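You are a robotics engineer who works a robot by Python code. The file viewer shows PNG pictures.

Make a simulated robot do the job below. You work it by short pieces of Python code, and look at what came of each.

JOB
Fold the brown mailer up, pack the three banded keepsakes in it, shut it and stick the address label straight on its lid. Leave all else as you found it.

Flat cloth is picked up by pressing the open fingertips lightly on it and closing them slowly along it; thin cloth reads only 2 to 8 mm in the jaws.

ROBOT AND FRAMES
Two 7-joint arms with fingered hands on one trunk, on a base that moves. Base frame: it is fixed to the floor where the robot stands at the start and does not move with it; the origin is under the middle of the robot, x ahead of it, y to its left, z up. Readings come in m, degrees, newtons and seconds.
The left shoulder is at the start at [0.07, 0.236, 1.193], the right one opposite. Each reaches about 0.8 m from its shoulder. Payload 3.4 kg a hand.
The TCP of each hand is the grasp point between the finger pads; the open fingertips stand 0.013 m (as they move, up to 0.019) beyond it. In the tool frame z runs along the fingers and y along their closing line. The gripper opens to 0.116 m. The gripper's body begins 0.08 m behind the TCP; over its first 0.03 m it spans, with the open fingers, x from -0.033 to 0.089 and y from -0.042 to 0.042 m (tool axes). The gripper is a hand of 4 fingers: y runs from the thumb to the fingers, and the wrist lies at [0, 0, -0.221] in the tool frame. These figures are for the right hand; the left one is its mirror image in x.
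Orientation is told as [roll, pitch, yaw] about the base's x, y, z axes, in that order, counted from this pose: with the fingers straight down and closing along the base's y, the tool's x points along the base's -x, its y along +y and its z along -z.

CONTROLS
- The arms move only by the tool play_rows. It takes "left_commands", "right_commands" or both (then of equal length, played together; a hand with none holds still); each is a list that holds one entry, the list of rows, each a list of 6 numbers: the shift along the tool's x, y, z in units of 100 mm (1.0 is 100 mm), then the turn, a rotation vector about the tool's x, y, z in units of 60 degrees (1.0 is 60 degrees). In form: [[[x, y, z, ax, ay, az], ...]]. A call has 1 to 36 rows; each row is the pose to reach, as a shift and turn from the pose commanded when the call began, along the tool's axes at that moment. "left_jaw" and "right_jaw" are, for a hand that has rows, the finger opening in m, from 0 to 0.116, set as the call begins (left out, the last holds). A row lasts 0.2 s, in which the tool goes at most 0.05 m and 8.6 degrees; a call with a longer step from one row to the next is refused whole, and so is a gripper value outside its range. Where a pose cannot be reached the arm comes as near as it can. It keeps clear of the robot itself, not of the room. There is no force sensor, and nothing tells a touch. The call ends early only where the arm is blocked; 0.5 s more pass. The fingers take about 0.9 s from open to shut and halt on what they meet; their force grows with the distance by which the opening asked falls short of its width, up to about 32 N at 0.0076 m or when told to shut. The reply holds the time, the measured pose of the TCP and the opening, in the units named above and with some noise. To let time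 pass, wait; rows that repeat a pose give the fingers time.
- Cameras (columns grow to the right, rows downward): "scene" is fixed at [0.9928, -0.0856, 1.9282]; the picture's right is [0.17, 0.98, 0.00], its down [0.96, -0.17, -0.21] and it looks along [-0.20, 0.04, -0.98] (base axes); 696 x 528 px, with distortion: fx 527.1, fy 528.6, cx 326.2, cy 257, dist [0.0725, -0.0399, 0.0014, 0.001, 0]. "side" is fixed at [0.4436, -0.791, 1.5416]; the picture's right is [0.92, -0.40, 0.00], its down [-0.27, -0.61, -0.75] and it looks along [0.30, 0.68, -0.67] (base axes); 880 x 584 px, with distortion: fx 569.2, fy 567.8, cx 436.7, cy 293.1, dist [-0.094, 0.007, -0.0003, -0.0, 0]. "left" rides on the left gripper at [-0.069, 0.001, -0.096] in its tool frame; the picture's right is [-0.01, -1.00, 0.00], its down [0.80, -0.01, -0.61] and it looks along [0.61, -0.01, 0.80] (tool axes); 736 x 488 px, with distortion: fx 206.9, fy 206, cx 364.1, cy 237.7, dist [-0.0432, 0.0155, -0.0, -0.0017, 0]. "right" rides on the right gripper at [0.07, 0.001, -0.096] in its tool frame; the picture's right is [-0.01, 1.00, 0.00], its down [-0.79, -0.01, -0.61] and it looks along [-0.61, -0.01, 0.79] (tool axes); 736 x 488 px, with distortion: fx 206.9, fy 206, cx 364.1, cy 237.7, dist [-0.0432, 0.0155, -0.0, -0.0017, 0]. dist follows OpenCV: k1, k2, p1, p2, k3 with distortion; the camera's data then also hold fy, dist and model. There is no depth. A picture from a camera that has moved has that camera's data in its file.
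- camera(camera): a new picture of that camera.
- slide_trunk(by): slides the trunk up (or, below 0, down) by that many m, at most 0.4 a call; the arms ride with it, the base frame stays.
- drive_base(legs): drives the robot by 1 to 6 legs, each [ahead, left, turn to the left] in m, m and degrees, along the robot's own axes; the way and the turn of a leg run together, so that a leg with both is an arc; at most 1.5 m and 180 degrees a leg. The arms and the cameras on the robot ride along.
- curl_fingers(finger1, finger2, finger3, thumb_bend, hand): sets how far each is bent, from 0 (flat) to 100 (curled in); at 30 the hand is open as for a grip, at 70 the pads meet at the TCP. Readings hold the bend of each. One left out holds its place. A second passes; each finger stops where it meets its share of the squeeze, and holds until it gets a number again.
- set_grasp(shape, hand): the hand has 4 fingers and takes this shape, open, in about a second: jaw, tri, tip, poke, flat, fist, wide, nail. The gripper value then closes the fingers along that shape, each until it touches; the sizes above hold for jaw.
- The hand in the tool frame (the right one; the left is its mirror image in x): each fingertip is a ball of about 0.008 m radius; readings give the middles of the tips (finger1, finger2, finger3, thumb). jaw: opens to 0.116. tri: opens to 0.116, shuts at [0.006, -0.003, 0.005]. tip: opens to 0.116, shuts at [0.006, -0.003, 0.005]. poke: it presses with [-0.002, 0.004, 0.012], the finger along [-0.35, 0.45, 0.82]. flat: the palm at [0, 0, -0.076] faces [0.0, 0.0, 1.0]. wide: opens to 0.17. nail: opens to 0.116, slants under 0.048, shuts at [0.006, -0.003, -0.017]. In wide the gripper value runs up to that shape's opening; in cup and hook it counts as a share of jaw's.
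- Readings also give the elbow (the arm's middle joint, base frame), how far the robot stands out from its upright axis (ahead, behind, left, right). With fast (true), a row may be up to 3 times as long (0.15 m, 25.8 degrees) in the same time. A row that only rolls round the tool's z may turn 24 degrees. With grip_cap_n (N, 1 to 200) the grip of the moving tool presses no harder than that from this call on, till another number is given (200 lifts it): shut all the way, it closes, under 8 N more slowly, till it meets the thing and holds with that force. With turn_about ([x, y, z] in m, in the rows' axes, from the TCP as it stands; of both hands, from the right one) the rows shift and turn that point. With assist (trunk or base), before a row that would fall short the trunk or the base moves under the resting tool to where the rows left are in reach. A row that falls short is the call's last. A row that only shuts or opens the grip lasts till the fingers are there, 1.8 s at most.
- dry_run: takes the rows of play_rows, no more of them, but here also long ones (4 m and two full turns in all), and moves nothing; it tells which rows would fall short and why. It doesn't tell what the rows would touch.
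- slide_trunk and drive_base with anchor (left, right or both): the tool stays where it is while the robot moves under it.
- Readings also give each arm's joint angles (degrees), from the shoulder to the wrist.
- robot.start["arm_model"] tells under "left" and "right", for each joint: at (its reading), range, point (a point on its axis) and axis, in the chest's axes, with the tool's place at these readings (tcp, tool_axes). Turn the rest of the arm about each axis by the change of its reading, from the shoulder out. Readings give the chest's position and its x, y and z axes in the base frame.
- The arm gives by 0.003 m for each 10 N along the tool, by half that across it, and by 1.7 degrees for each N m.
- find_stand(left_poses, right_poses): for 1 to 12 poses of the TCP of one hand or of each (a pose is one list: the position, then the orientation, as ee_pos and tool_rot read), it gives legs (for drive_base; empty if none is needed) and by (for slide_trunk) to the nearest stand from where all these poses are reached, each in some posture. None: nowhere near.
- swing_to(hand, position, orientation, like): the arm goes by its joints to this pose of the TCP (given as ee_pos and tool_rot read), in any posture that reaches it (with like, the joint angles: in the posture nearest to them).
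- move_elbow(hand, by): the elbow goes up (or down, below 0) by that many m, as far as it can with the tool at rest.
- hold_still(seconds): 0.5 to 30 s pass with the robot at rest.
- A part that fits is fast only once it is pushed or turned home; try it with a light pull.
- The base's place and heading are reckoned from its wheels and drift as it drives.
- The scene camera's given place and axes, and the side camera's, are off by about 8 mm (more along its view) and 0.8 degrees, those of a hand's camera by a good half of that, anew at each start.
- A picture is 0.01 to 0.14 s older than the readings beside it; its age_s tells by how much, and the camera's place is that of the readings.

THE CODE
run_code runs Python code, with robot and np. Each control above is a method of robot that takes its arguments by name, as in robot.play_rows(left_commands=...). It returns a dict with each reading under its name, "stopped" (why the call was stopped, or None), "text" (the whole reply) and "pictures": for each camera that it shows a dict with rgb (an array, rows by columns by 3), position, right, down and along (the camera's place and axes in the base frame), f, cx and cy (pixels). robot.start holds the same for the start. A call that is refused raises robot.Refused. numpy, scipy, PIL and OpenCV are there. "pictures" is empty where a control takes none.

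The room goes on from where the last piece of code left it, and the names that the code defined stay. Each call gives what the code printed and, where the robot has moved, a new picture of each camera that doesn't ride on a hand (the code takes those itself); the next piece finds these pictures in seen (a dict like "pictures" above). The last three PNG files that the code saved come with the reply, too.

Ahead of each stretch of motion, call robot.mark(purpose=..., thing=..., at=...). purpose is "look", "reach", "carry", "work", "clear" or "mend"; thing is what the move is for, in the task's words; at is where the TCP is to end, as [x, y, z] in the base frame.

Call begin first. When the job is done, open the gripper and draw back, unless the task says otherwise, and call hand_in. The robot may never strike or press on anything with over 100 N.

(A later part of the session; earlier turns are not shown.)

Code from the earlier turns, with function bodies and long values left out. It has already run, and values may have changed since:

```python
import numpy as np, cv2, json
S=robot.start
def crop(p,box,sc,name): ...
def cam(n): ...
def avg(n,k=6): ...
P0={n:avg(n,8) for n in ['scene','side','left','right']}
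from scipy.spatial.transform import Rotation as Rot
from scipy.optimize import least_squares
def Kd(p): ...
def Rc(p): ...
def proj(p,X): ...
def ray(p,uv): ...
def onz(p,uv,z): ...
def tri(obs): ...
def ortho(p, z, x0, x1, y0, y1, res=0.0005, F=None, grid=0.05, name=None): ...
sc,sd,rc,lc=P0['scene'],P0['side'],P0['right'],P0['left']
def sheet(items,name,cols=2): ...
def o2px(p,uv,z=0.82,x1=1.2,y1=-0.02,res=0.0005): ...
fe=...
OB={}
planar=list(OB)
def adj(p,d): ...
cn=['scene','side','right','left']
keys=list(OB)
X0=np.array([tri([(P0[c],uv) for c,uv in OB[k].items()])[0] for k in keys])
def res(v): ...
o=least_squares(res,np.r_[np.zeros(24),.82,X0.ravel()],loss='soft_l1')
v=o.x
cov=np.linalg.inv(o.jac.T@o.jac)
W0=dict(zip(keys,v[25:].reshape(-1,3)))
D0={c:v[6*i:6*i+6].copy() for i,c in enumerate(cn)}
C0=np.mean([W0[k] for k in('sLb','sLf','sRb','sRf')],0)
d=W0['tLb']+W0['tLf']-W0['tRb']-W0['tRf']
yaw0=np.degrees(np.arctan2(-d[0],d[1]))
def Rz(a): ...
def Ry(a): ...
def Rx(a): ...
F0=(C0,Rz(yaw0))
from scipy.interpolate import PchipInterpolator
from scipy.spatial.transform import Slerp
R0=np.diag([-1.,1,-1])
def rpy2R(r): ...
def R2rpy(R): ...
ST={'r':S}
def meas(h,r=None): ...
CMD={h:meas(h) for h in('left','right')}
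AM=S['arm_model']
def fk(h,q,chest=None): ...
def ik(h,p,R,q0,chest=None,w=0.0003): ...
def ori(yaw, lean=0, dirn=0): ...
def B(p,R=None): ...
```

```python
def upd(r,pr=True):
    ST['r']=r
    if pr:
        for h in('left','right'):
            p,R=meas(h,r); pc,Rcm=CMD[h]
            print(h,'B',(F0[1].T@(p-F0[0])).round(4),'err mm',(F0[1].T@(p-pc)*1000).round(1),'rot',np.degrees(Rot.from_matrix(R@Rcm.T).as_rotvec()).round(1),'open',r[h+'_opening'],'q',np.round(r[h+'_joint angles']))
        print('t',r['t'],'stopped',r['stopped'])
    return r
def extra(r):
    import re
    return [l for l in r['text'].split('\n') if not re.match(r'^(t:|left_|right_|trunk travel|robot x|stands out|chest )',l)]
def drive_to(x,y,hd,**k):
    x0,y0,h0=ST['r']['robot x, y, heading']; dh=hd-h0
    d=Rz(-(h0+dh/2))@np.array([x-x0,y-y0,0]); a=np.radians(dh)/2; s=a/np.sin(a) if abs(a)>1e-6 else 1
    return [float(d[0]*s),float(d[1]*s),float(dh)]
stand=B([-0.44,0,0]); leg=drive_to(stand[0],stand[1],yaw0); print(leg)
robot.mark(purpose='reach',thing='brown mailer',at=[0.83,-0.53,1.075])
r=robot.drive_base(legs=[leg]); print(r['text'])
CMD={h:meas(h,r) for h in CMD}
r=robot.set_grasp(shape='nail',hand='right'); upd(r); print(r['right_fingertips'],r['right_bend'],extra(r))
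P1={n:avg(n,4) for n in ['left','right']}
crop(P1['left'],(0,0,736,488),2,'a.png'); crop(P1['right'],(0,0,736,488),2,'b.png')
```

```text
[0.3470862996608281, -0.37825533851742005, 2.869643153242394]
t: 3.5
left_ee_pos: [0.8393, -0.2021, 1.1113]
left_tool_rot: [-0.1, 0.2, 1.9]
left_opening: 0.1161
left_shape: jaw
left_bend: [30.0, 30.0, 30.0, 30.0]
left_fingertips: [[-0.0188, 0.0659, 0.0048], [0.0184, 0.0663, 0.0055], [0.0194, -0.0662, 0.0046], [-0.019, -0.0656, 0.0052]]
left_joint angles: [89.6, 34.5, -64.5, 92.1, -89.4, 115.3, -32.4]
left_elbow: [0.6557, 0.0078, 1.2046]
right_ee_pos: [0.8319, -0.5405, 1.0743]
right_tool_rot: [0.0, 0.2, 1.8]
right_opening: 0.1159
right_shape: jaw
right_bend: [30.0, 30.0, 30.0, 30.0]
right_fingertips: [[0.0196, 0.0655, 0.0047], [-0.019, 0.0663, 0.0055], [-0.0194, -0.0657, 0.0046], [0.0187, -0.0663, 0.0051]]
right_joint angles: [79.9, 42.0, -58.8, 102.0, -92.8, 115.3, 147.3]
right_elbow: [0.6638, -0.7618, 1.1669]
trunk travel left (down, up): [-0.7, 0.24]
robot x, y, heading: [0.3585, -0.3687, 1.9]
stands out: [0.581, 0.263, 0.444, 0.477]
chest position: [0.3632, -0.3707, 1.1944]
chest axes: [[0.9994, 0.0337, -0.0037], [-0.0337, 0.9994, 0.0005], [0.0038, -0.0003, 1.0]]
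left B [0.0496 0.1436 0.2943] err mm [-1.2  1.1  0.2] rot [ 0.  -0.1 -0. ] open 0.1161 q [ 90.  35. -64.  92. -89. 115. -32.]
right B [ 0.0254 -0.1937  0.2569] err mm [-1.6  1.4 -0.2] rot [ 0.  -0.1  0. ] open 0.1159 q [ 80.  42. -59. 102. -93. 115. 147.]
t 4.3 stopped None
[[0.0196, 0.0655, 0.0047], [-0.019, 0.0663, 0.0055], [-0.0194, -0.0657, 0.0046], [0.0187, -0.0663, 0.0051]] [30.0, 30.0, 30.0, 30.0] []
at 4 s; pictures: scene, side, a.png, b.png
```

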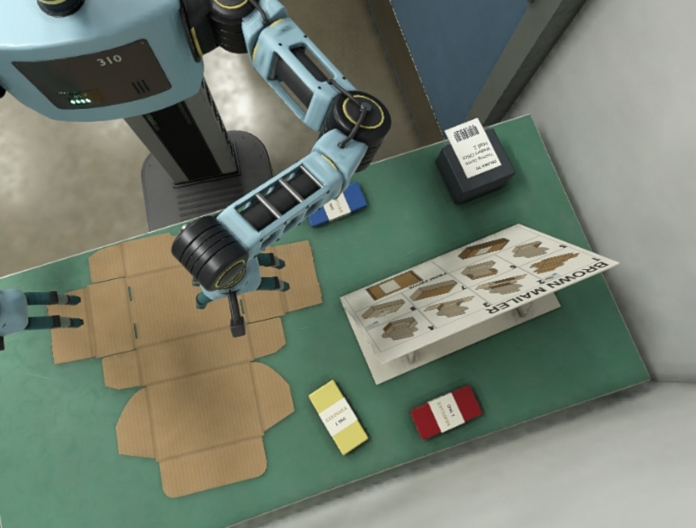

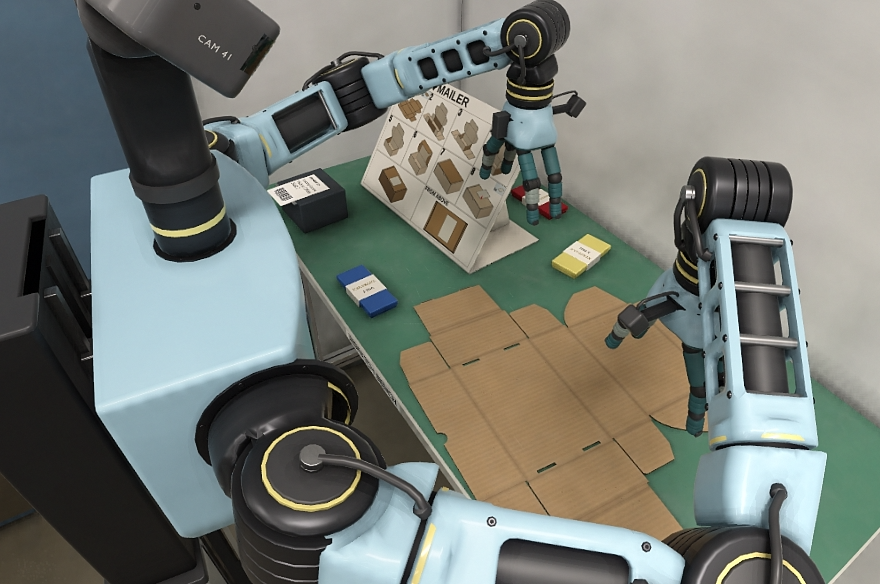

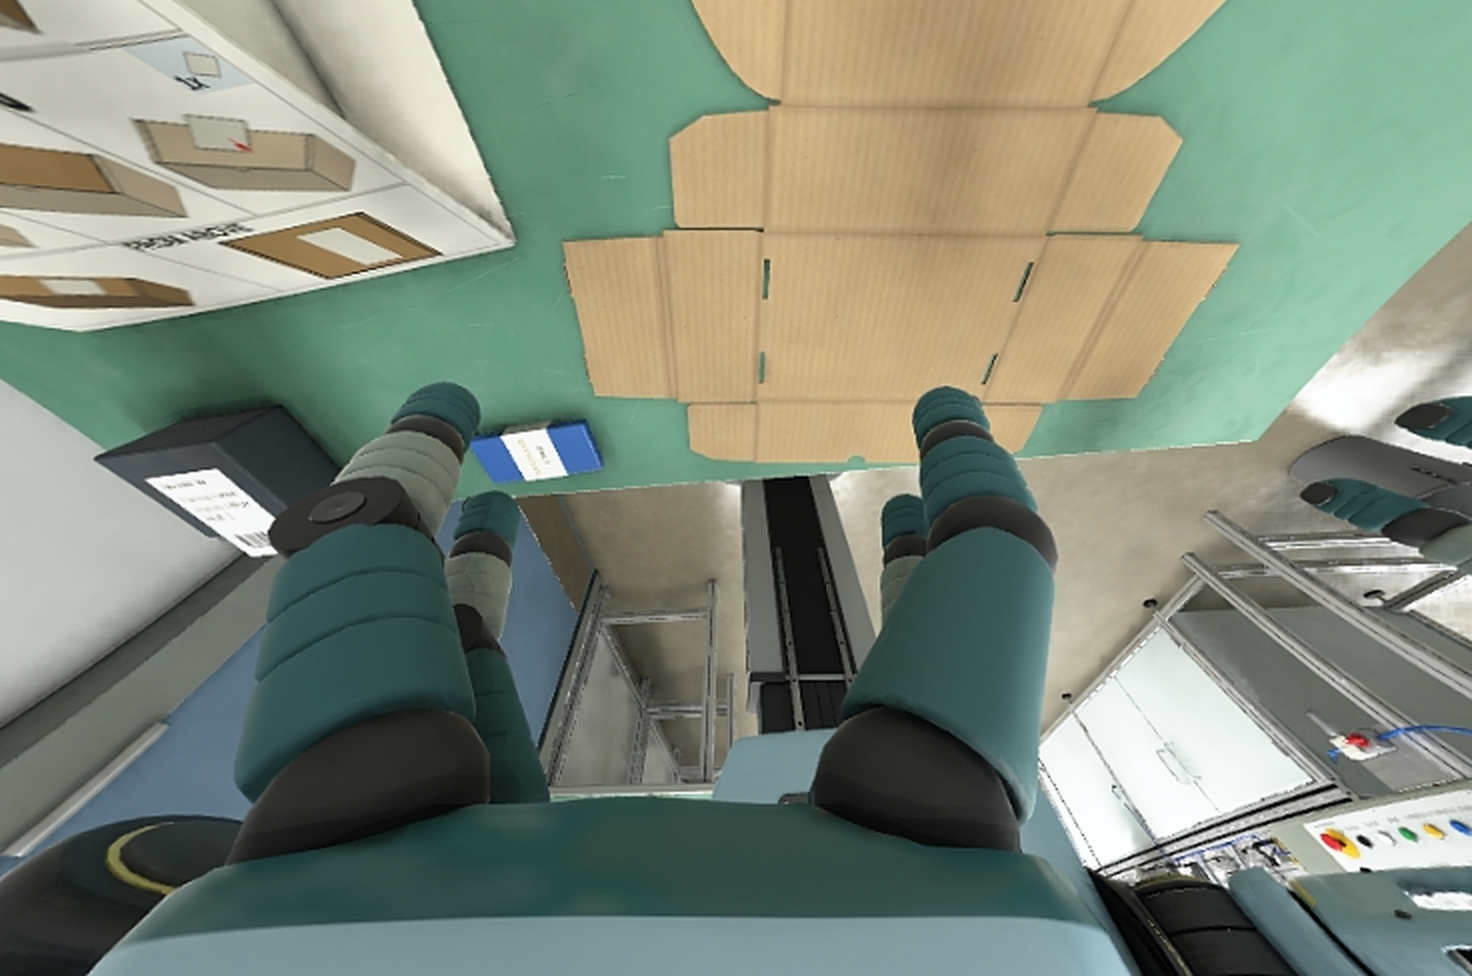

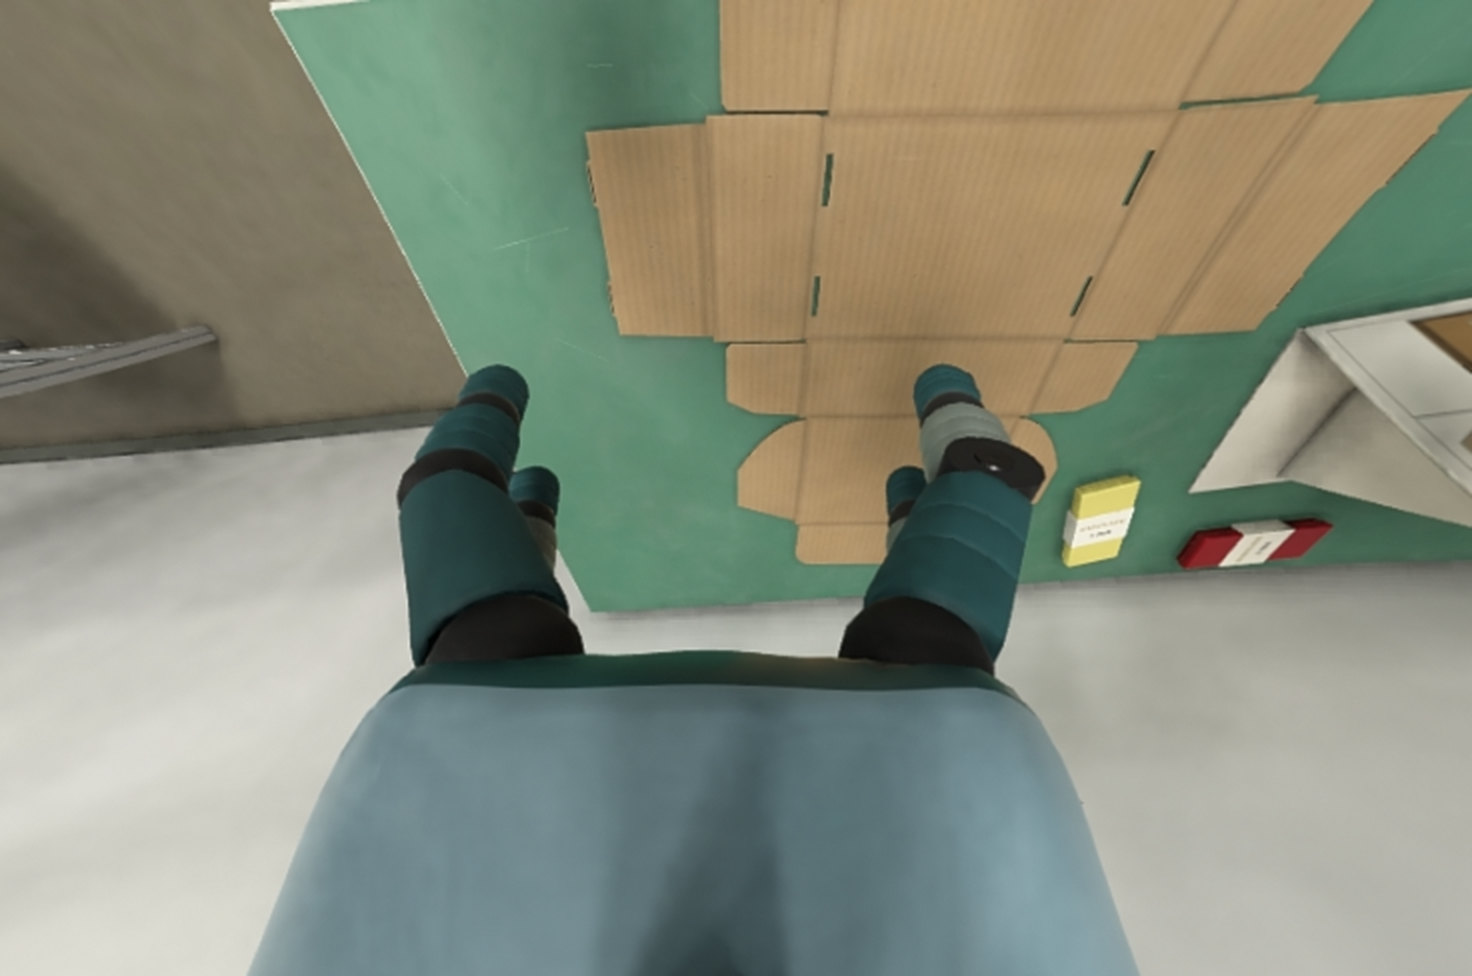

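```python
def chroma(rgb):
    f=rgb.astype(np.float32); return (f[...,0]-f[...,1])/(f.sum(-1)+30)*6
def patch(p,F,c,half,res=0.0004,z=0.):
    n=int(round(half/res)); g=np.arange(-n,n+1)*res; Y,X=np.meshgrid(c[1]-g,c[0]-g)
    Pw=np.c_[X.ravel(),Y.ravel(),np.full(X.size,z)]@F[1].T+F[0]
    if ((Pw-p['position'])@np.array(p['along'])).min()<0.02: return None
    uv=proj(p,Pw).astype(np.float32).reshape(X.shape+(2,))
    H,W=p['rgb'].shape[:2]; m=n//3
    u=uv[m:-m,m:-m]
    if u[...,0].min()<1 or u[...,1].min()<1 or u[...,0].max()>W-2 or u[...,1].max()>H-2: return None
    return cv2.remap(p['rgb'],uv[...,0],uv[...,1],cv2.INTER_CUBIC,borderMode=cv2.BORDER_REPLICATE)
FE={}
for s,n in((1,'L'),(-1,'R')):
    for k,(x,y) in dict(sb=(.04,.1122),sf=(-.04,.1122),tb=(.070,.280),tf=(-.070,.280),e1=(.078,.19),e2=(-.078,.19),e3=(.143,.178),e4=(-.143,.178),d1=(.271,.177),d0=(.157,.125),tk=(.368,.097),d2=(.30,.106)).items(): FE[n+k]=(x,s*y)
FE['notch']=(-.148,0)
refc=adj(sd,D0['side']); F00=(F0[0].copy(),F0[1].copy())
REF={}
for k,c in FE.items():
    a=patch(refc,F00,c,0.02 if k[1]=='s' else 0.013)
    if a is None: a=patch(adj(sc,D0['scene']),F00,c,0.013)
    REF[k]=cv2.GaussianBlur(chroma(a),(0,0),2)
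def match(p,F,keys=None,srch=0.014,thr=0.88):
    out={}
    for k in keys or FE:
        c=FE[k]; h=(REF[k].shape[0]//2)*0.0004
        a=patch(p,F,c,h+srch)
        if a is None: continue
        a=cv2.GaussianBlur(chroma(a),(0,0),2); m=cv2.matchTemplate(a,REF[k],cv2.TM_CCOEFF_NORMED); _,mx,_,(u,v)=cv2.minMaxLoc(m)
        if mx<thr or min(u,v)<1 or max(u,v)>m.shape[0]-2: continue
        du=.5*(m[v,u-1]-m[v,u+1])/(m[v,u-1]-2*m[v,u]+m[v,u+1]); dv=.5*(m[v-1,u]-m[v+1,u])/(m[v-1,u]-2*m[v,u]+m[v+1,u])
        n=m.shape[0]//2; X=np.array([c[0]-(v+dv-n)*.0004,c[1]-(u+du-n)*.0004,0])
        out[k]=(proj(p,F[1]@X+F[0])[0],round(mx,2),((X[:2]-c)*1000).round(1))
    return out
for h in('left','right'):
    m=match(adj(P1[h],D0[h]),F00,srch=.02); print(h,{k:(v[1],tuple(v[2].tolist())) for k,v in m.items()})
sheet([(P1['left'],(185,180,255,235),7),(P1['left'],(440,180,510,235),7),(P1['left'],(210,235,280,290),7),(P1['left'],(420,235,490,290),7)],'a.png')
sheet([(P1['right'],(215,170,285,225),7),(P1['right'],(440,170,510,225),7),(P1['right'],(235,222,305,277),7),(P1['right'],(420,222,490,277),7)],'b.png')
for h in('left','right'): print(h,P1[h]['position'],meas(h)[0]+meas(h)[1]@np.array([-.069 if h=='left' else .07,.001,-.096]))
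print(robot.camera(camera='left').keys())
```

```text
left {'Lsb': (0.96, (1.7, -5.7)), 'Lsf': (0.97, (2.5, -5.0)), 'Ltb': (0.99, (1.7, -7.1)), 'Ltf': (1.0, (2.4, -6.0)), 'Le1': (0.99, (1.6, -6.4)), 'Le2': (1.0, (1.8, -5.4)), 'Le3': (0.99, (0.7, -7.2)), 'Le4': (1.0, (0.7, -5.1)), 'Ld0': (0.99, (1.2, -7.4)), 'Rsb': (0.98, (0.3, -6.2)), 'Rsf': (0.97, (0.8, -5.5)), 'Rtb': (1.0, (-1.7, -7.6)), 'Rtf': (1.0, (-2.3, -8.0)), 'Re1': (0.98, (-1.4, -7.0)), 'Re2': (0.99, (-0.6, -5.4)), 'Re3': (1.0, (-1.2, -7.8)), 'Rd0': (0.98, (-0.3, -5.6)), 'notch': (0.99, (0.1, -4.7))}
right {'Lsb': (0.98, (5.3, -5.7)), 'Lsf': (0.96, (5.0, -4.6)), 'Ltb': (1.0, (5.0, -5.8)), 'Le1': (1.0, (4.4, -5.7)), 'Le2': (0.99, (5.1, -4.3)), 'Le3': (1.0, (4.2, -6.1)), 'Ld1': (0.97, (1.6, -5.4)), 'Ld0': (1.0, (4.1, -6.4)), 'Rsb': (0.99, (3.2, -5.4)), 'Rsf': (0.98, (3.6, -4.7)), 'Rtb': (1.0, (1.9, -5.7)), 'Rtf': (0.99, (1.6, -5.8)), 'Re1': (0.99, (2.5, -5.7)), 'Re2': (1.0, (2.7, -4.4)), 'Re3': (1.0, (2.8, -6.1)), 'Rd1': (0.99, (2.4, -7.3)), 'Rd0': (1.0, (2.7, -7.0)), 'Rtk': (0.99, (2.7, -7.9)), 'Rd2': (0.99, (2.3, -7.5))}
left [ 0.9079 -0.1971  1.2068] [ 0.9072 -0.1976  1.2074]
right [ 0.7607 -0.5441  1.1724] [ 0.7604 -0.5404  1.1702]
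dict_keys(['stopped', 'text', 'taken', 'pictures'])
at 4 s; pictures: a.png, b.png
```

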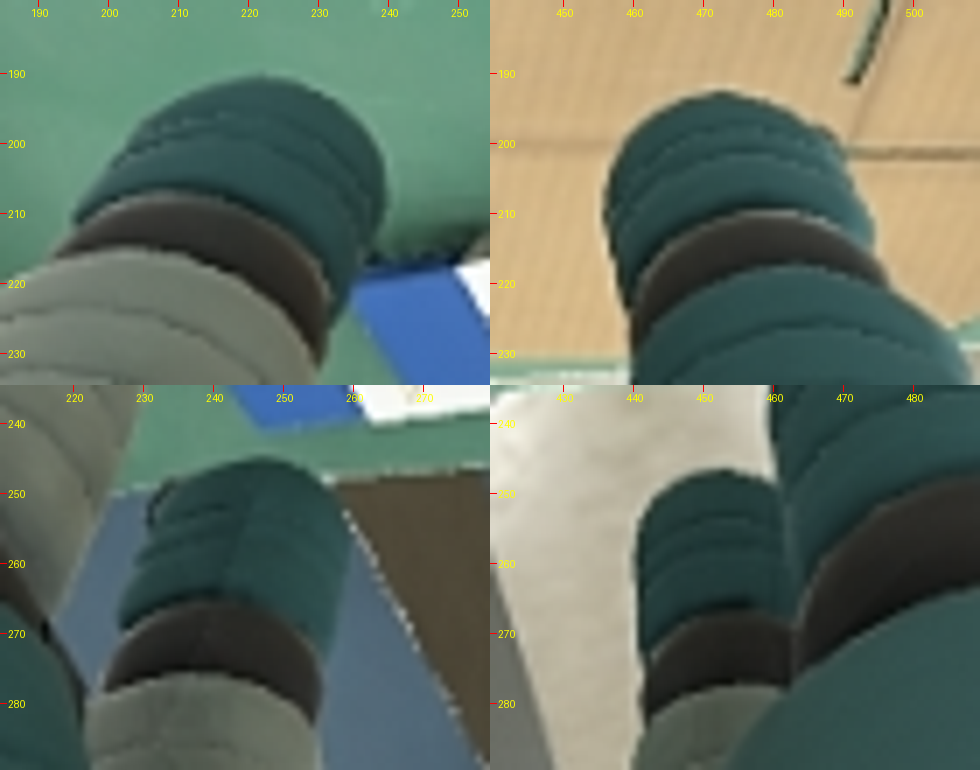

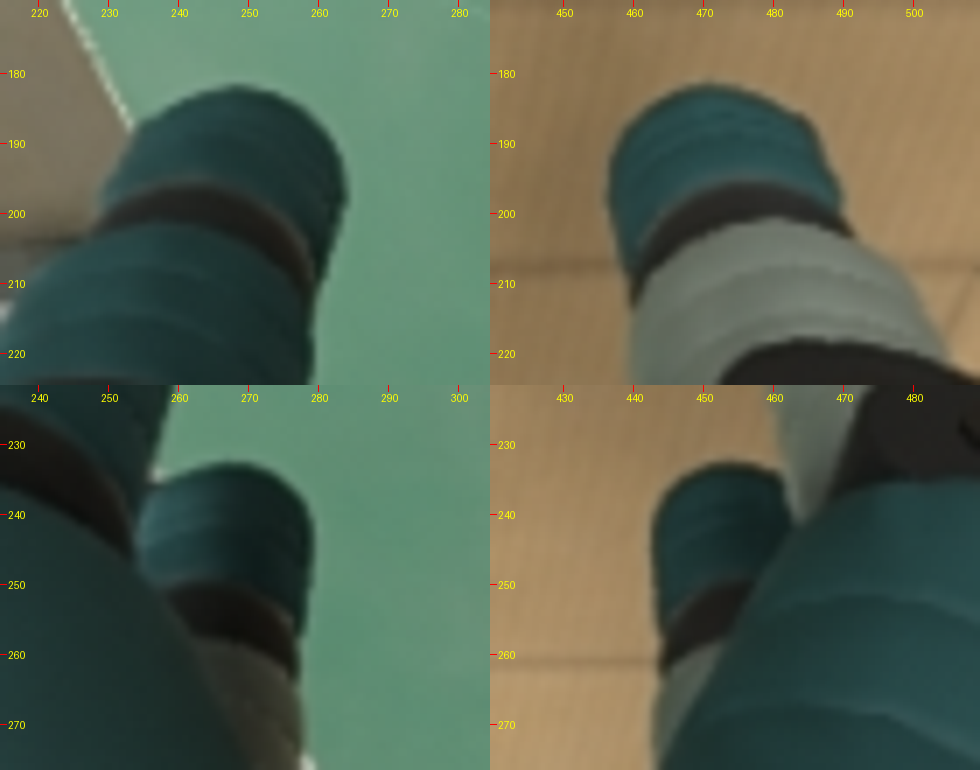

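```python
for h in('left','right'):
    a=[robot.camera(camera=h) for i in range(6)]
    for r in a: p=r['pictures'][h]; print(h,p['position'],p['along'],p['right'],r['taken'])
print(a[0]['text'])
print(ST['r']['text'])
print([m for m in dir(robot) if not m.startswith('_')])
r=robot.dry_run(right_commands=[[[0,0,0.01,0,0,0]]]); print(r)
```

```text
left [ 0.9079 -0.1971  1.2068] [-0.6082 -0.0255 -0.7933] [ 0.0419 -0.9991  0.    ] 
left [ 0.9079 -0.1971  1.2068] [-0.6082 -0.0255 -0.7933] [ 0.0419 -0.9991  0.    ] 
left [ 0.9079 -0.1971  1.2068] [-0.6082 -0.0255 -0.7933] [ 0.0419 -0.9991  0.    ] 
left [ 0.9079 -0.1971  1.2068] [-0.6082 -0.0255 -0.7933] [ 0.0419 -0.9991  0.    ] 
left [ 0.9079 -0.1971  1.2068] [-0.6082 -0.0255 -0.7933] [ 0.0419 -0.9991  0.    ] 
left [ 0.9079 -0.1971  1.2068] [-0.6082 -0.0255 -0.7933] [ 0.0419 -0.9991  0.    ] 
right [ 0.7607 -0.5441  1.1724] [ 0.6051  0.0128 -0.796 ] [-0.0232  0.9997 -0.0015] 
right [ 0.7607 -0.5441  1.1724] [ 0.6051  0.0128 -0.796 ] [-0.0232  0.9997 -0.0015] 
right [ 0.7607 -0.5441  1.1724] [ 0.6051  0.0128 -0.796 ] [-0.0232  0.9997 -0.0015] 
right [ 0.7607 -0.5441  1.1724] [ 0.6051  0.0128 -0.796 ] [-0.0232  0.9997 -0.0015] 
right [ 0.7607 -0.5441  1.1724] [ 0.6051  0.0128 -0.796 ] [-0.0232  0.9997 -0.0015] 
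right [ 0.7607 -0.5441  1.1724] [ 0.6051  0.0128 -0.796 ] [-0.0232  0.9997 -0.0015] 
taken
t: 4.3
left_ee_pos: [0.8381, -0.2011, 1.1115]
left_tool_rot: [-0.1, 0.1, 1.9]
left_opening: 0.1161
left_shape: jaw
left_bend: [30.0, 30.0, 30.0, 30.0]
left_fingertips: [[-0.0188, 0.0659, 0.0048], [0.0184, 0.0663, 0.0055], [0.0194, -0.0662, 0.0046], [-0.019, -0.0656, 0.0052]]
left_joint angles: [89.6, 34.6, -64.5, 92.2, -89.4, 115.3, -32.3]
left_elbow: [0.6548, 0.0099, 1.2052]
right_ee_pos: [0.8302, -0.5392, 1.0741]
right_tool_rot: [0.0, 0.1, 1.8]
right_opening: 0.1159
right_shape: nail
right_bend: [30.0, 30.0, 30.0, 30.0]
right_fingertips: [[0.0196, 0.0655, 0.0047], [-0.019, 0.0663, 0.0055], [-0.0194, -0.0657, 0.0046], [0.0187, -0.0663, 0.0051]]
right_joint angles: [79.9, 42.0, -58.8, 102.1, -92.7, 115.3, 147.3]
right_elbow: [0.6601, -0.7626, 1.1702]
trunk travel left (down, up): [-0.7, 0.24]
robot x, y, heading: [0.3585, -0.3688, 1.9]
stands out: [0.58, 0.263, 0.445, 0.477]
chest position: [0.3627, -0.3711, 1.1926]
chest axes: [[0.9994, 0.0337, -0.0031], [-0.0337, 0.9994, 0.0001], [0.0031, 0.0, 1.0]]
['Refused', 'start']
{'stopped': None, 'text': 'every row is in reach\nright fingertips at the last pose, as now bent (base frame): [[0.808, -0.474, 1.069], [0.846, -0.473, 1.069], [0.851, -0.605, 1.069], [0.813, -0.606, 1.069]]', 'every row is in reach': '', 'right fingertips at the last pose, as now bent (base frame)': [[0.808, -0.474, 1.069], [0.846, -0.473, 1.069], [0.851, -0.605, 1.069], [0.813, -0.606, 1.069]], 'pictures': {}}
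at 4 s; pictures: scene, side
```

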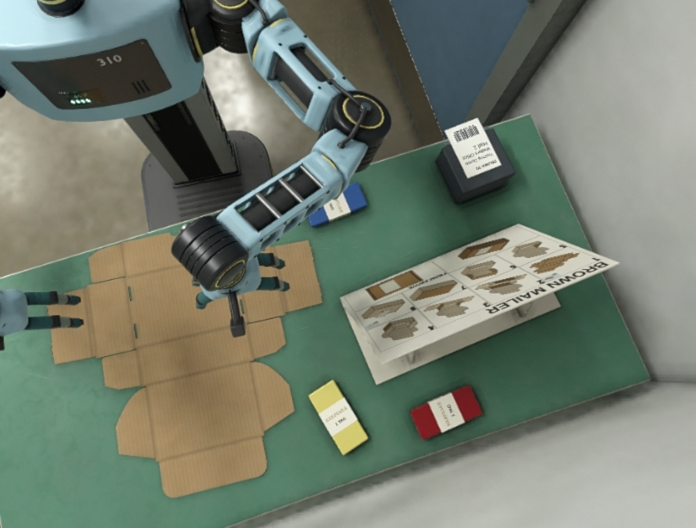

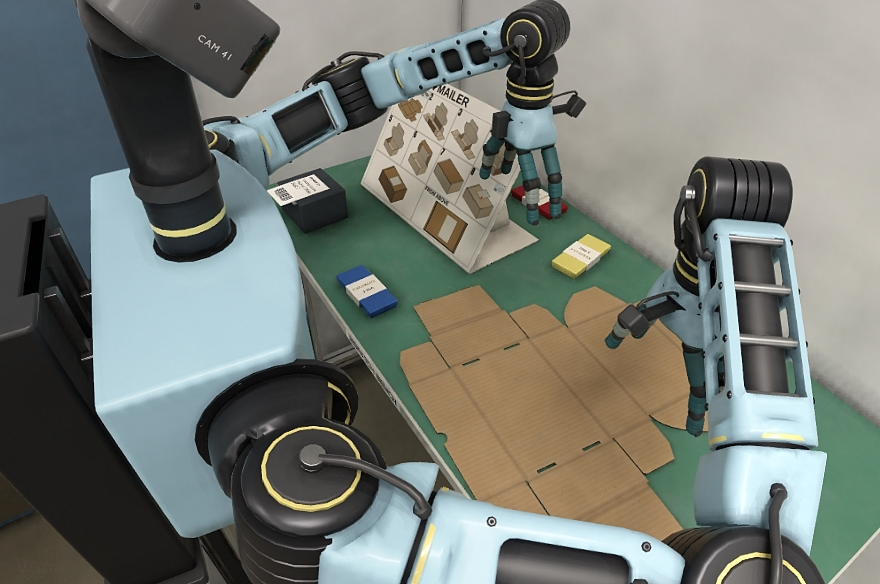

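```python
def tile(pts,box,off,s=7): return [(box[0]+(u-off[0])/s-.5,box[1]+(v-off[1])/s-.5) for u,v in pts]
SIL={'left':[((-.0188,.0659,.0048),tile([(262,76),(320,92),(365,135),(385,190),(200,92)],(185,180),(0,0))),
((-.019,-.0656,.0052),tile([(722,92),(665,108),(622,150),(605,210),(780,107)],(440,180),(490,0))),
((.0184,.0663,.0055),tile([(258,458),(305,470),(340,505),(350,545),(205,470)],(210,235),(0,385))),
((.0194,-.0662,.0046),tile([(718,470),(675,482),(645,510),(636,550),(765,482)],(420,235),(490,385)))],
'right':[((.0187,-.0663,.0051),tile([(240,87),(295,103),(335,145),(346,190),(180,100)],(215,170),(0,0))),
((.0196,.0655,.0047),tile([(708,85),(655,103),(618,145),(608,195),(765,97)],(440,170),(490,0))),
((-.0194,-.0657,.0046),tile([(232,463),(280,478),(306,508),(314,545),(185,473)],(235,222),(0,385))),
((-.019,.0663,.0055),tile([(730,462),(685,478),(660,505),(652,540),(775,474)],(420,222),(490,385)))]}
# nominal hand cameras in the tool frame
HN={}
for h in('left','right'):
    Rs=[Rc(p)@meas(h,r)[1] for p,r in((P0[h],S),(P1[h],ST['r']))]; M=np.mean(Rs,0); U,_,V=np.linalg.svd(M); M=U@V
    HN[h]={k:P0[h][k] for k in('f','fy','cx','cy','dist')}; HN[h].update(position=np.array([-.069 if h=='left' else .07,.001,-.096]),right=M[0],down=M[1],along=M[2])
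def place(q,p,R):
    o=dict(q); o['position']=p+R@q['position']
    for a in('right','down','along'): o[a]=R@q[a]
    return o
def pose_from_pic(h,pic):
    R=Rc(pic).T@Rc(HN[h]); U,_,V=np.linalg.svd(R); R=U@V; return np.array(pic['position'])-R@HN[h]['position'],R
def mixpose(*ps): return np.mean([p[0] for p in ps],0),Rot.from_matrix([p[1] for p in ps]).mean().as_matrix()
VIEWS=[]
for c in('scene','side'):
    ob={k:o[c] for k,o in OB.items() if c in o and k not in planar}; ob.update({k:m[0] for k,m in match(adj(P0[c],D0[c]),F00).items()}); VIEWS.append(dict(c=c,ob=ob,ep=0))
for h in('left','right'):
    ob={k:o[h] for k,o in OB.items() if h in o and k not in planar}
    if h=='right': ob.update({k:m[0] for k,m in match(adj(P0[h],D0[h]),F00,keys=['Lsb','Lsf','Ltb','Ltf','Le1','Le2','Le3','Le4','Ld0']).items()})
    VIEWS.append(dict(c=h,ob=ob,ep=0,pose=mixpose(meas(h,S),pose_from_pic(h,P0[h]))))
    VIEWS.append(dict(c=h,ob={k:m[0] for k,m in match(adj(P1[h],D0[h]),F00,srch=.02).items()},ep=1,pose=mixpose(CMD[h],meas(h),pose_from_pic(h,P1[h]))))
EXTRA=[]
def BA():
    global CAL,W1,F0,ODO,FIX,HC
    ks=sorted({k for V in VIEWS for k in V['ob']}); ix={k:i for i,k in enumerate(ks)}
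    X0=np.array([F00[1]@np.r_[FE[k],0]+F00[0] if k in FE else W0[k] for k in ks]); nv=len(VIEWS)
    def un(v): return {c:v[6*i:6*i+6] for i,c in enumerate(cn)},v[24],v[25:28],v[28],v[29:29+3*nv].reshape(-1,3),v[29+3*nv:].reshape(-1,3)
    def odo(o): R=Rz(np.degrees(o[2])); c=np.array([.36,-.37,0]); return c+np.r_[o[:2],0]-R@c,R
    def f(v):
        d,z,o,rad,dv,X=un(v); r=[o/np.array([.01,.01,.02]),[(rad-.0085)/.001],dv.ravel()/.0008]
        for c in cn:
            s=1 if c in('scene','side') else .7; r+=[d[c][:3]/(.007*s),d[c][3:]/(np.radians(.55)*s)]
        for h in('left','right'):
            q=adj(HN[h],d[h])
            for c,pts in SIL[h]:
                w=np.array(c)-q['position']; r.append((np.linalg.norm(np.cross(ray(q,pts),w),axis=1)-rad)/.0007)
        for V,e in zip(VIEWS,dv):
            c=V['c']; q=adj(P0[c],d[c]) if c in('scene','side') else place(adj(HN[c],d[c]),V['pose'][0]+e,V['pose'][1])
            if V['ep']==0: q=place(q,*odo(o))
            kk=list(V['ob']); r.append(((proj(q,X[[ix[k] for k in kk]])-np.array([V['ob'][k] for k in kk]))/.5).ravel())
        for c,Pw,uv,s in EXTRA: r.append((proj(place(adj(P0[c],d[c]),*odo(o)),Pw)[0]-uv)/s)
        r.append(np.array([(X[ix[k],2]-z)/.0004 for k in ks if k in FE]))
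        if ZT: r.append([(z-ZT[0])/ZT[1]])
        return np.concatenate(r)
    o=least_squares(f,np.r_[np.zeros(24),.817,0,0,0,.0085,np.zeros(3*nv),X0.ravel()],loss='soft_l1',x_scale=.001)
    d,z,od,rad,dv,X=un(o.x); cov=np.linalg.inv(o.jac.T@o.jac)
    print('z',z,np.sqrt(cov[24,24]),'odo',od,'rad',rad,'rms',np.sqrt(np.mean(o.fun**2)))
    for c in cn: print(c,d[c][:3],np.degrees(d[c][3:]))
    CAL=d; W1=dict(zip(ks,X)); ODO=odo(od); HC={h:adj(HN[h],d[h]) for h in HN}; FIX={c:place(adj(P0[c],d[c]),*ODO) for c in('scene','side')}
    A=np.array([np.r_[FE[k],0] for k in ks if k in FE]); Bw=np.array([W1[k] for k in ks if k in FE])
    o=least_squares(lambda u:((A*u[3])@Rz(u[2]).T+np.r_[u[:2],z]-Bw).ravel(),[.8,-.35,2.8,1]); u=o.x; print('blank',u,np.abs(o.fun).max())
    F0=(np.r_[u[:2],z],Rz(u[2]))
ZT=None
BA()
```

```text
z 0.8198136317309064 0.0018409897763569168 odo [ 0.0003 -0.0014 -0.0066] rad 0.00762573112546153 rms 0.48498130826459684
scene [ 0.0013 -0.0001  0.0103] [0.0703 0.1629 0.0175]
side [ 0.0012 -0.0098  0.0031] [-0.1883  0.01    0.1392]
right [ 0.0022  0.0022 -0.0122] [ 0.2744  0.1494 -0.3532]
left [-0.0022 -0.0094  0.0046] [0.0869 0.003  0.0055]
blank [ 0.7973 -0.3569  2.5095  1.0028] 0.0014357405700380355
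at 4 s; pictures: none, as the robot has not moved
```

```python
from scipy.interpolate import CubicSpline
CMD={h:mixpose(CMD[h],meas(h),pose_from_pic(h,P1[h])) for h in CMD}
def sample(h,wps,v=0.2,w=38,ease=0.35):
    # wps: (p,R[,speed]) in the base frame; gives one pose per row along a smooth path
    Ps=np.array([CMD[h][0]]+[x[0] for x in wps]); Rs=Rot.from_matrix([CMD[h][1]]+[x[1] for x in wps]); vs=[x[2] if len(x)>2 else v for x in wps]
    dp=np.linalg.norm(np.diff(Ps,axis=0),axis=1); da=np.degrees((Rs[1:]*Rs[:-1].inv()).magnitude())
    kn=np.r_[0,np.cumsum(np.maximum(np.maximum(dp,da*.003),1e-5))]
    u=np.unique(np.concatenate([np.linspace(kn[i],kn[i+1],60) for i in range(len(wps))]))
    fp=PchipInterpolator(kn,Ps); fr=Slerp(kn,Rs); P=fp(u); Q=fr(u)
    seg=np.clip(np.searchsorted(kn,(u[1:]+u[:-1])/2)-1,0,len(wps)-1)
    c=np.maximum(np.linalg.norm(np.diff(P,axis=0),axis=1)/np.array(vs)[seg],np.degrees((Q[1:]*Q[:-1].inv()).magnitude())/w)+1e-9
    T=np.r_[0,np.cumsum(c)]; e=min(ease,T[-1]); n=max(1,int(np.ceil((T[-1]+e)/.2))); tt=np.linspace(0,T[-1]+e,n+1)[1:]; E=T[-1]+e
    s=np.where(tt<e,tt**2/(2*e),np.where(tt>E-e,T[-1]-(E-tt)**2/(2*e),tt-e/2))
    uu=np.clip(np.interp(s,T,u),0,kn[-1]); return list(zip(fp(uu),fr(uu).as_matrix()))
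def rows_of(start,poses):
    p0,Rr=start; return [[float(x) for x in np.r_[Rr.T@(p-p0)*10,np.degrees(Rot.from_matrix(Rr.T@R).as_rotvec())/60]] for p,R in poses]
HIST=[]
def play(L=None,R=None,lj=None,rj=None,dry=False,pr=True,**k):
    seq={h:list(x) for h,x in(('left',L),('right',R)) if x}; n=max(len(x) for x in seq.values())
    for h in seq: seq[h]+= [seq[h][-1]]*(n-len(seq[h]))
    if dry:
        ix=sorted(set(np.linspace(0,n-1,min(n,36)).round().astype(int)))
        print(n,'rows:',robot.dry_run(**{h+'_commands':[rows_of(CMD[h],[seq[h][i] for i in ix])] for h in seq})['text'][:900]); return
    nc=(n+35)//36; cut=np.linspace(0,n,nc+1).round().astype(int)
    for i,j in zip(cut[:-1],cut[1:]):
        a={h+'_commands':[rows_of(CMD[h],seq[h][i:j])] for h in seq}
        if i==0:
            if lj is not None: a['left_jaw']=lj
            if rj is not None: a['right_jaw']=rj
        r=robot.play_rows(**a,**k); ST['r']=r
        for h in seq: CMD[h]=seq[h][j-1]
        HIST.append((r,dict(CMD)))
        if r['stopped'] or extra(r): print('!!',r['stopped'],extra(r))
        if r['stopped']: break
    return upd(r,pr)
def go(L=None,R=None,lj=None,rj=None,v=0.2,w=38,**k):
    return play(sample('left',L,v,w) if L else None,sample('right',R,v,w) if R else None,lj,rj,**k)
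def tips(h,r=None):
    r=r or ST['r']; p,R=meas(h,r); return (np.array(r[h+'_fingertips'])@R.T+p-F0[0])@F0[1]
def hcam(h,k=3):
    p=avg(h,k); pose=mixpose(meas(h),pose_from_pic(h,p)); q=place(HC[h],*pose); q['rgb']=p['rgb']; q['pose']=pose; return q
def fcam(c,k=3):
    q=dict(FIX[c]); q['rgb']=avg(c,k)['rgb']; return q
Lw=[B([.035,.075,.035],ori(90,20,90))]; Rw=[B([-.08,-.1,.19],ori(45,8,180)),B([-.15,-.04,.06],ori(90,12,180))]
go(Lw,Rw,dry=True)
robot.mark(purpose='reach',thing='brown mailer',at=Rw[-1][0].tolist())
r=go(Lw,Rw,lj=0.02,rj=0.03)
print(r['left_fingertips'],r['right_fingertips'],r['right_bend'])
P2={h:hcam(h) for h in('left','right')}
crop(P2['left'],(0,0,736,488),2,'a.png'); crop(P2['right'],(0,0,736,488),2,'b.png')
```

```text
14 rows: every row is in reach
left fingertips at the last pose, as now bent (base frame): [[0.762, -0.266, 0.844], [0.763, -0.302, 0.857], [0.895, -0.296, 0.857], [0.894, -0.26, 0.844]]
right fingertips at the last pose, as now bent (base frame): [[0.585, -0.425, 0.861], [0.583, -0.387, 0.861], [0.712, -0.381, 0.889], [0.714, -0.419, 0.889]]
!! None ["left joints allow a turn about the tool's z of: [220.0, -120.0]", "right joints allow a turn about the tool's z of: [80.0, -300.0]"]
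left B [0.0347 0.075  0.0336] err mm [-0.3  0.  -1.4] rot [ 0.  -0.2  0.1] open 0.0206 q [ 66.  39. -84.  96. -98.  67.  55.]
right B [-0.153  -0.0397  0.0615] err mm [-3.   0.3  1.5] rot [-0.2 -0.2 -0. ] open 0.0297 q [  77.   27. -102.  136. -123.   90.  110.]
t 8.4 stopped None
[[-0.0187, 0.0168, 0.0032], [0.0194, 0.0168, 0.0042], [0.0195, -0.0168, 0.004], [-0.0186, -0.0174, 0.0048]] [[0.0193, 0.0234, -0.0176], [-0.0181, 0.0237, -0.0182], [-0.0181, -0.0225, -0.0179], [0.0186, -0.023, -0.0171]] [64.0, 64.0, 64.0, 48.0]
at 8 s; pictures: scene, side, a.png, b.png
```

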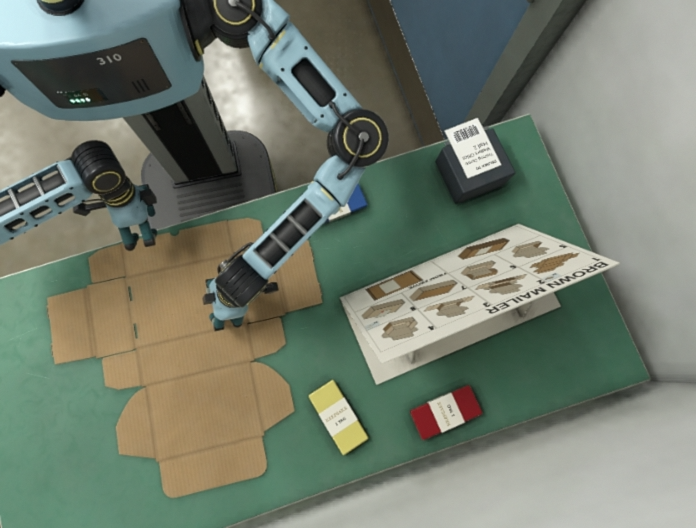

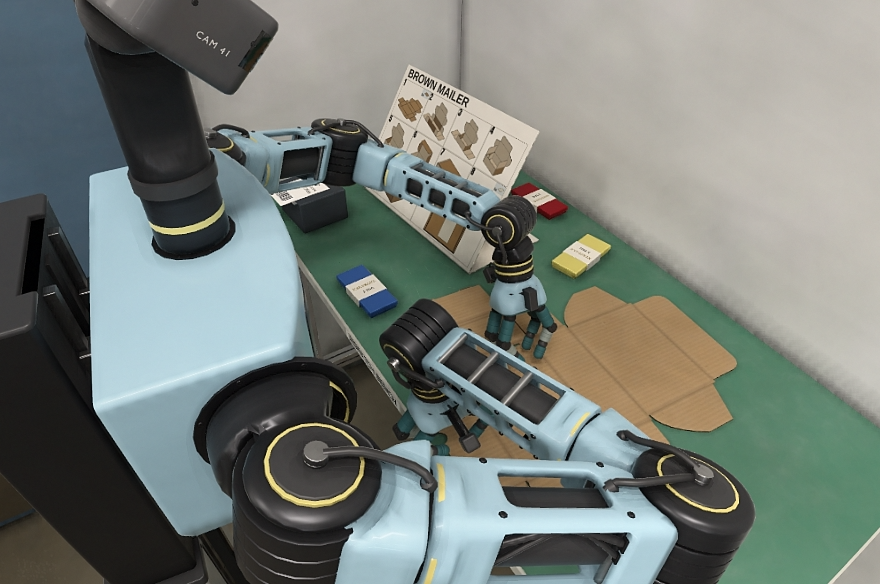

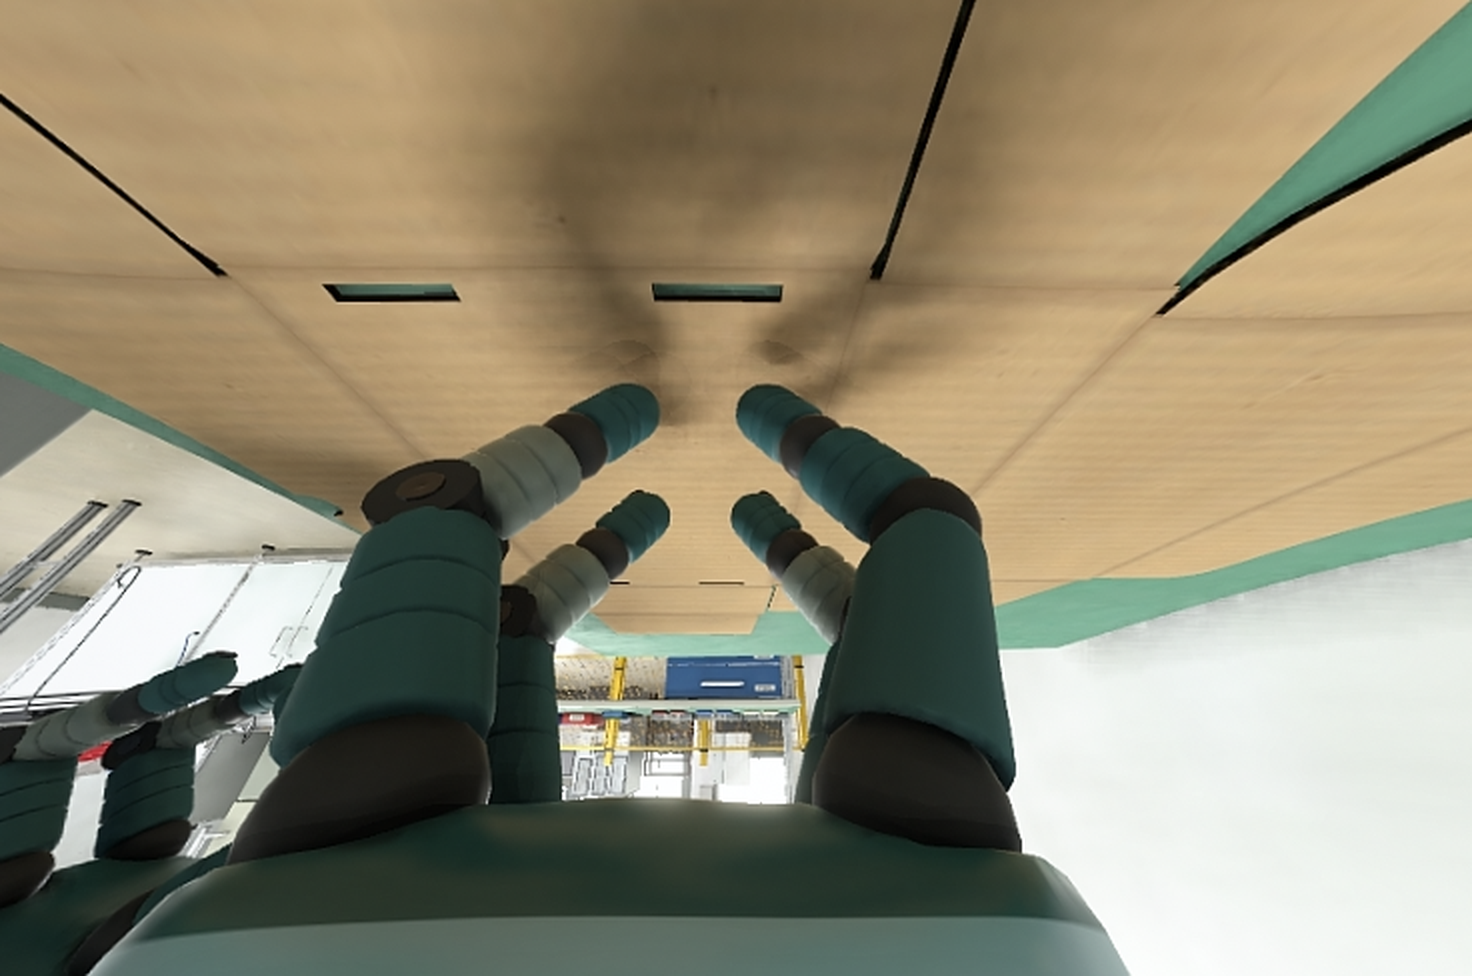

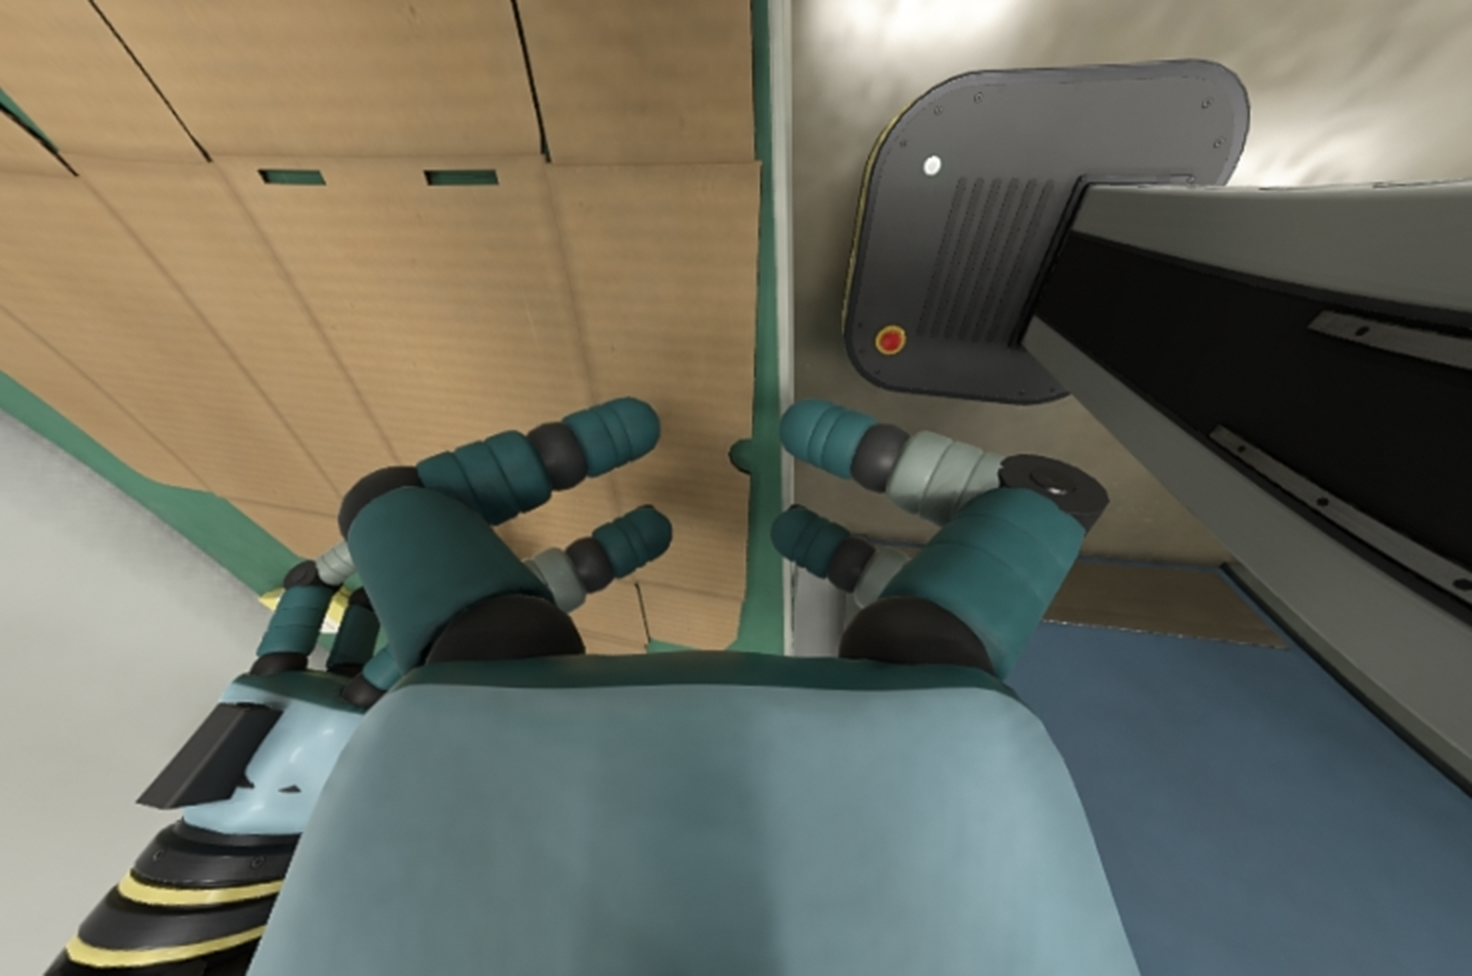

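```python
def extra(r):
    import re
    return [l for l in r['text'].split('\n') if not re.match(r'^(t:|left_|right_|trunk travel|robot x|stands out|chest |left joints allow|right joints allow)',l)]
sheet([(P2['left'],(20,305,160,400),8)],'a.png')
ortho(P2['left'],0,-.1,.2,0,.2,res=.00025,F=F0,grid=.02,name='b.png')
ortho(P2['right'],0,-.19,.1,-.17,.03,res=.00025,F=F0,grid=.02,name='c.png')
for h in P2:
    m=match(P2[h],F0,srch=.008); print(h,{k:(v[1],tuple(v[2].tolist())) for k,v in m.items()})
# finger joints from the right camera (plane x=0.019 of the tool)
def onplane(p,uv,n,d):
    r=ray(p,uv); t=(d-np.dot(p['position'],n))/(r@np.array(n)); return p['position']+r*t[:,None]
print(onplane(HC['right'],np.array([(812,430),(882,456),(1050,490),(915,650),(630,428),(555,455),(395,510),(505,650)])/2-.25,[1,0,0],.019))
print(onplane(HC['left'],np.array([(628,412),(575,445),(430,505),(365,790),(767,412),(812,447),(925,525),(915,780)])/2-.25,[1,0,0],-.019))
```

```text
left {'Ld0': (0.95, (3.0, 1.8)), 'Re1': (0.93, (0.1, -5.3)), 'Rd2': (0.97, (6.9, -4.4)), 'notch': (0.97, (-2.1, -1.0))}
right {'Le2': (0.99, (2.7, 5.8)), 'Le4': (0.94, (-2.8, -4.3)), 'Rsb': (0.98, (6.5, 1.3)), 'Rsf': (0.98, (4.6, 1.2)), 'notch': (1.0, (1.5, 2.8))}
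[[ 0.019   0.0234 -0.019 ]
 [ 0.019   0.0377 -0.0305]
 [ 0.019   0.0696 -0.0428]
 [ 0.019   0.0287 -0.0779]
 [ 0.019  -0.0223 -0.0181]
 [ 0.019  -0.0372 -0.0302]
 [ 0.019  -0.0625 -0.0494]
 [ 0.019  -0.0279 -0.0782]]
[[-0.019   0.0174  0.0043]
 [-0.019   0.0266 -0.0116]
 [-0.019   0.0483 -0.0329]
 [-0.019   0.0292 -0.0779]
 [-0.019  -0.0188  0.0048]
 [-0.019  -0.028  -0.0117]
 [-0.019  -0.0447 -0.0374]
 [-0.019  -0.0289 -0.0769]]
at 8 s; pictures: a.png, b.png, c.png
```

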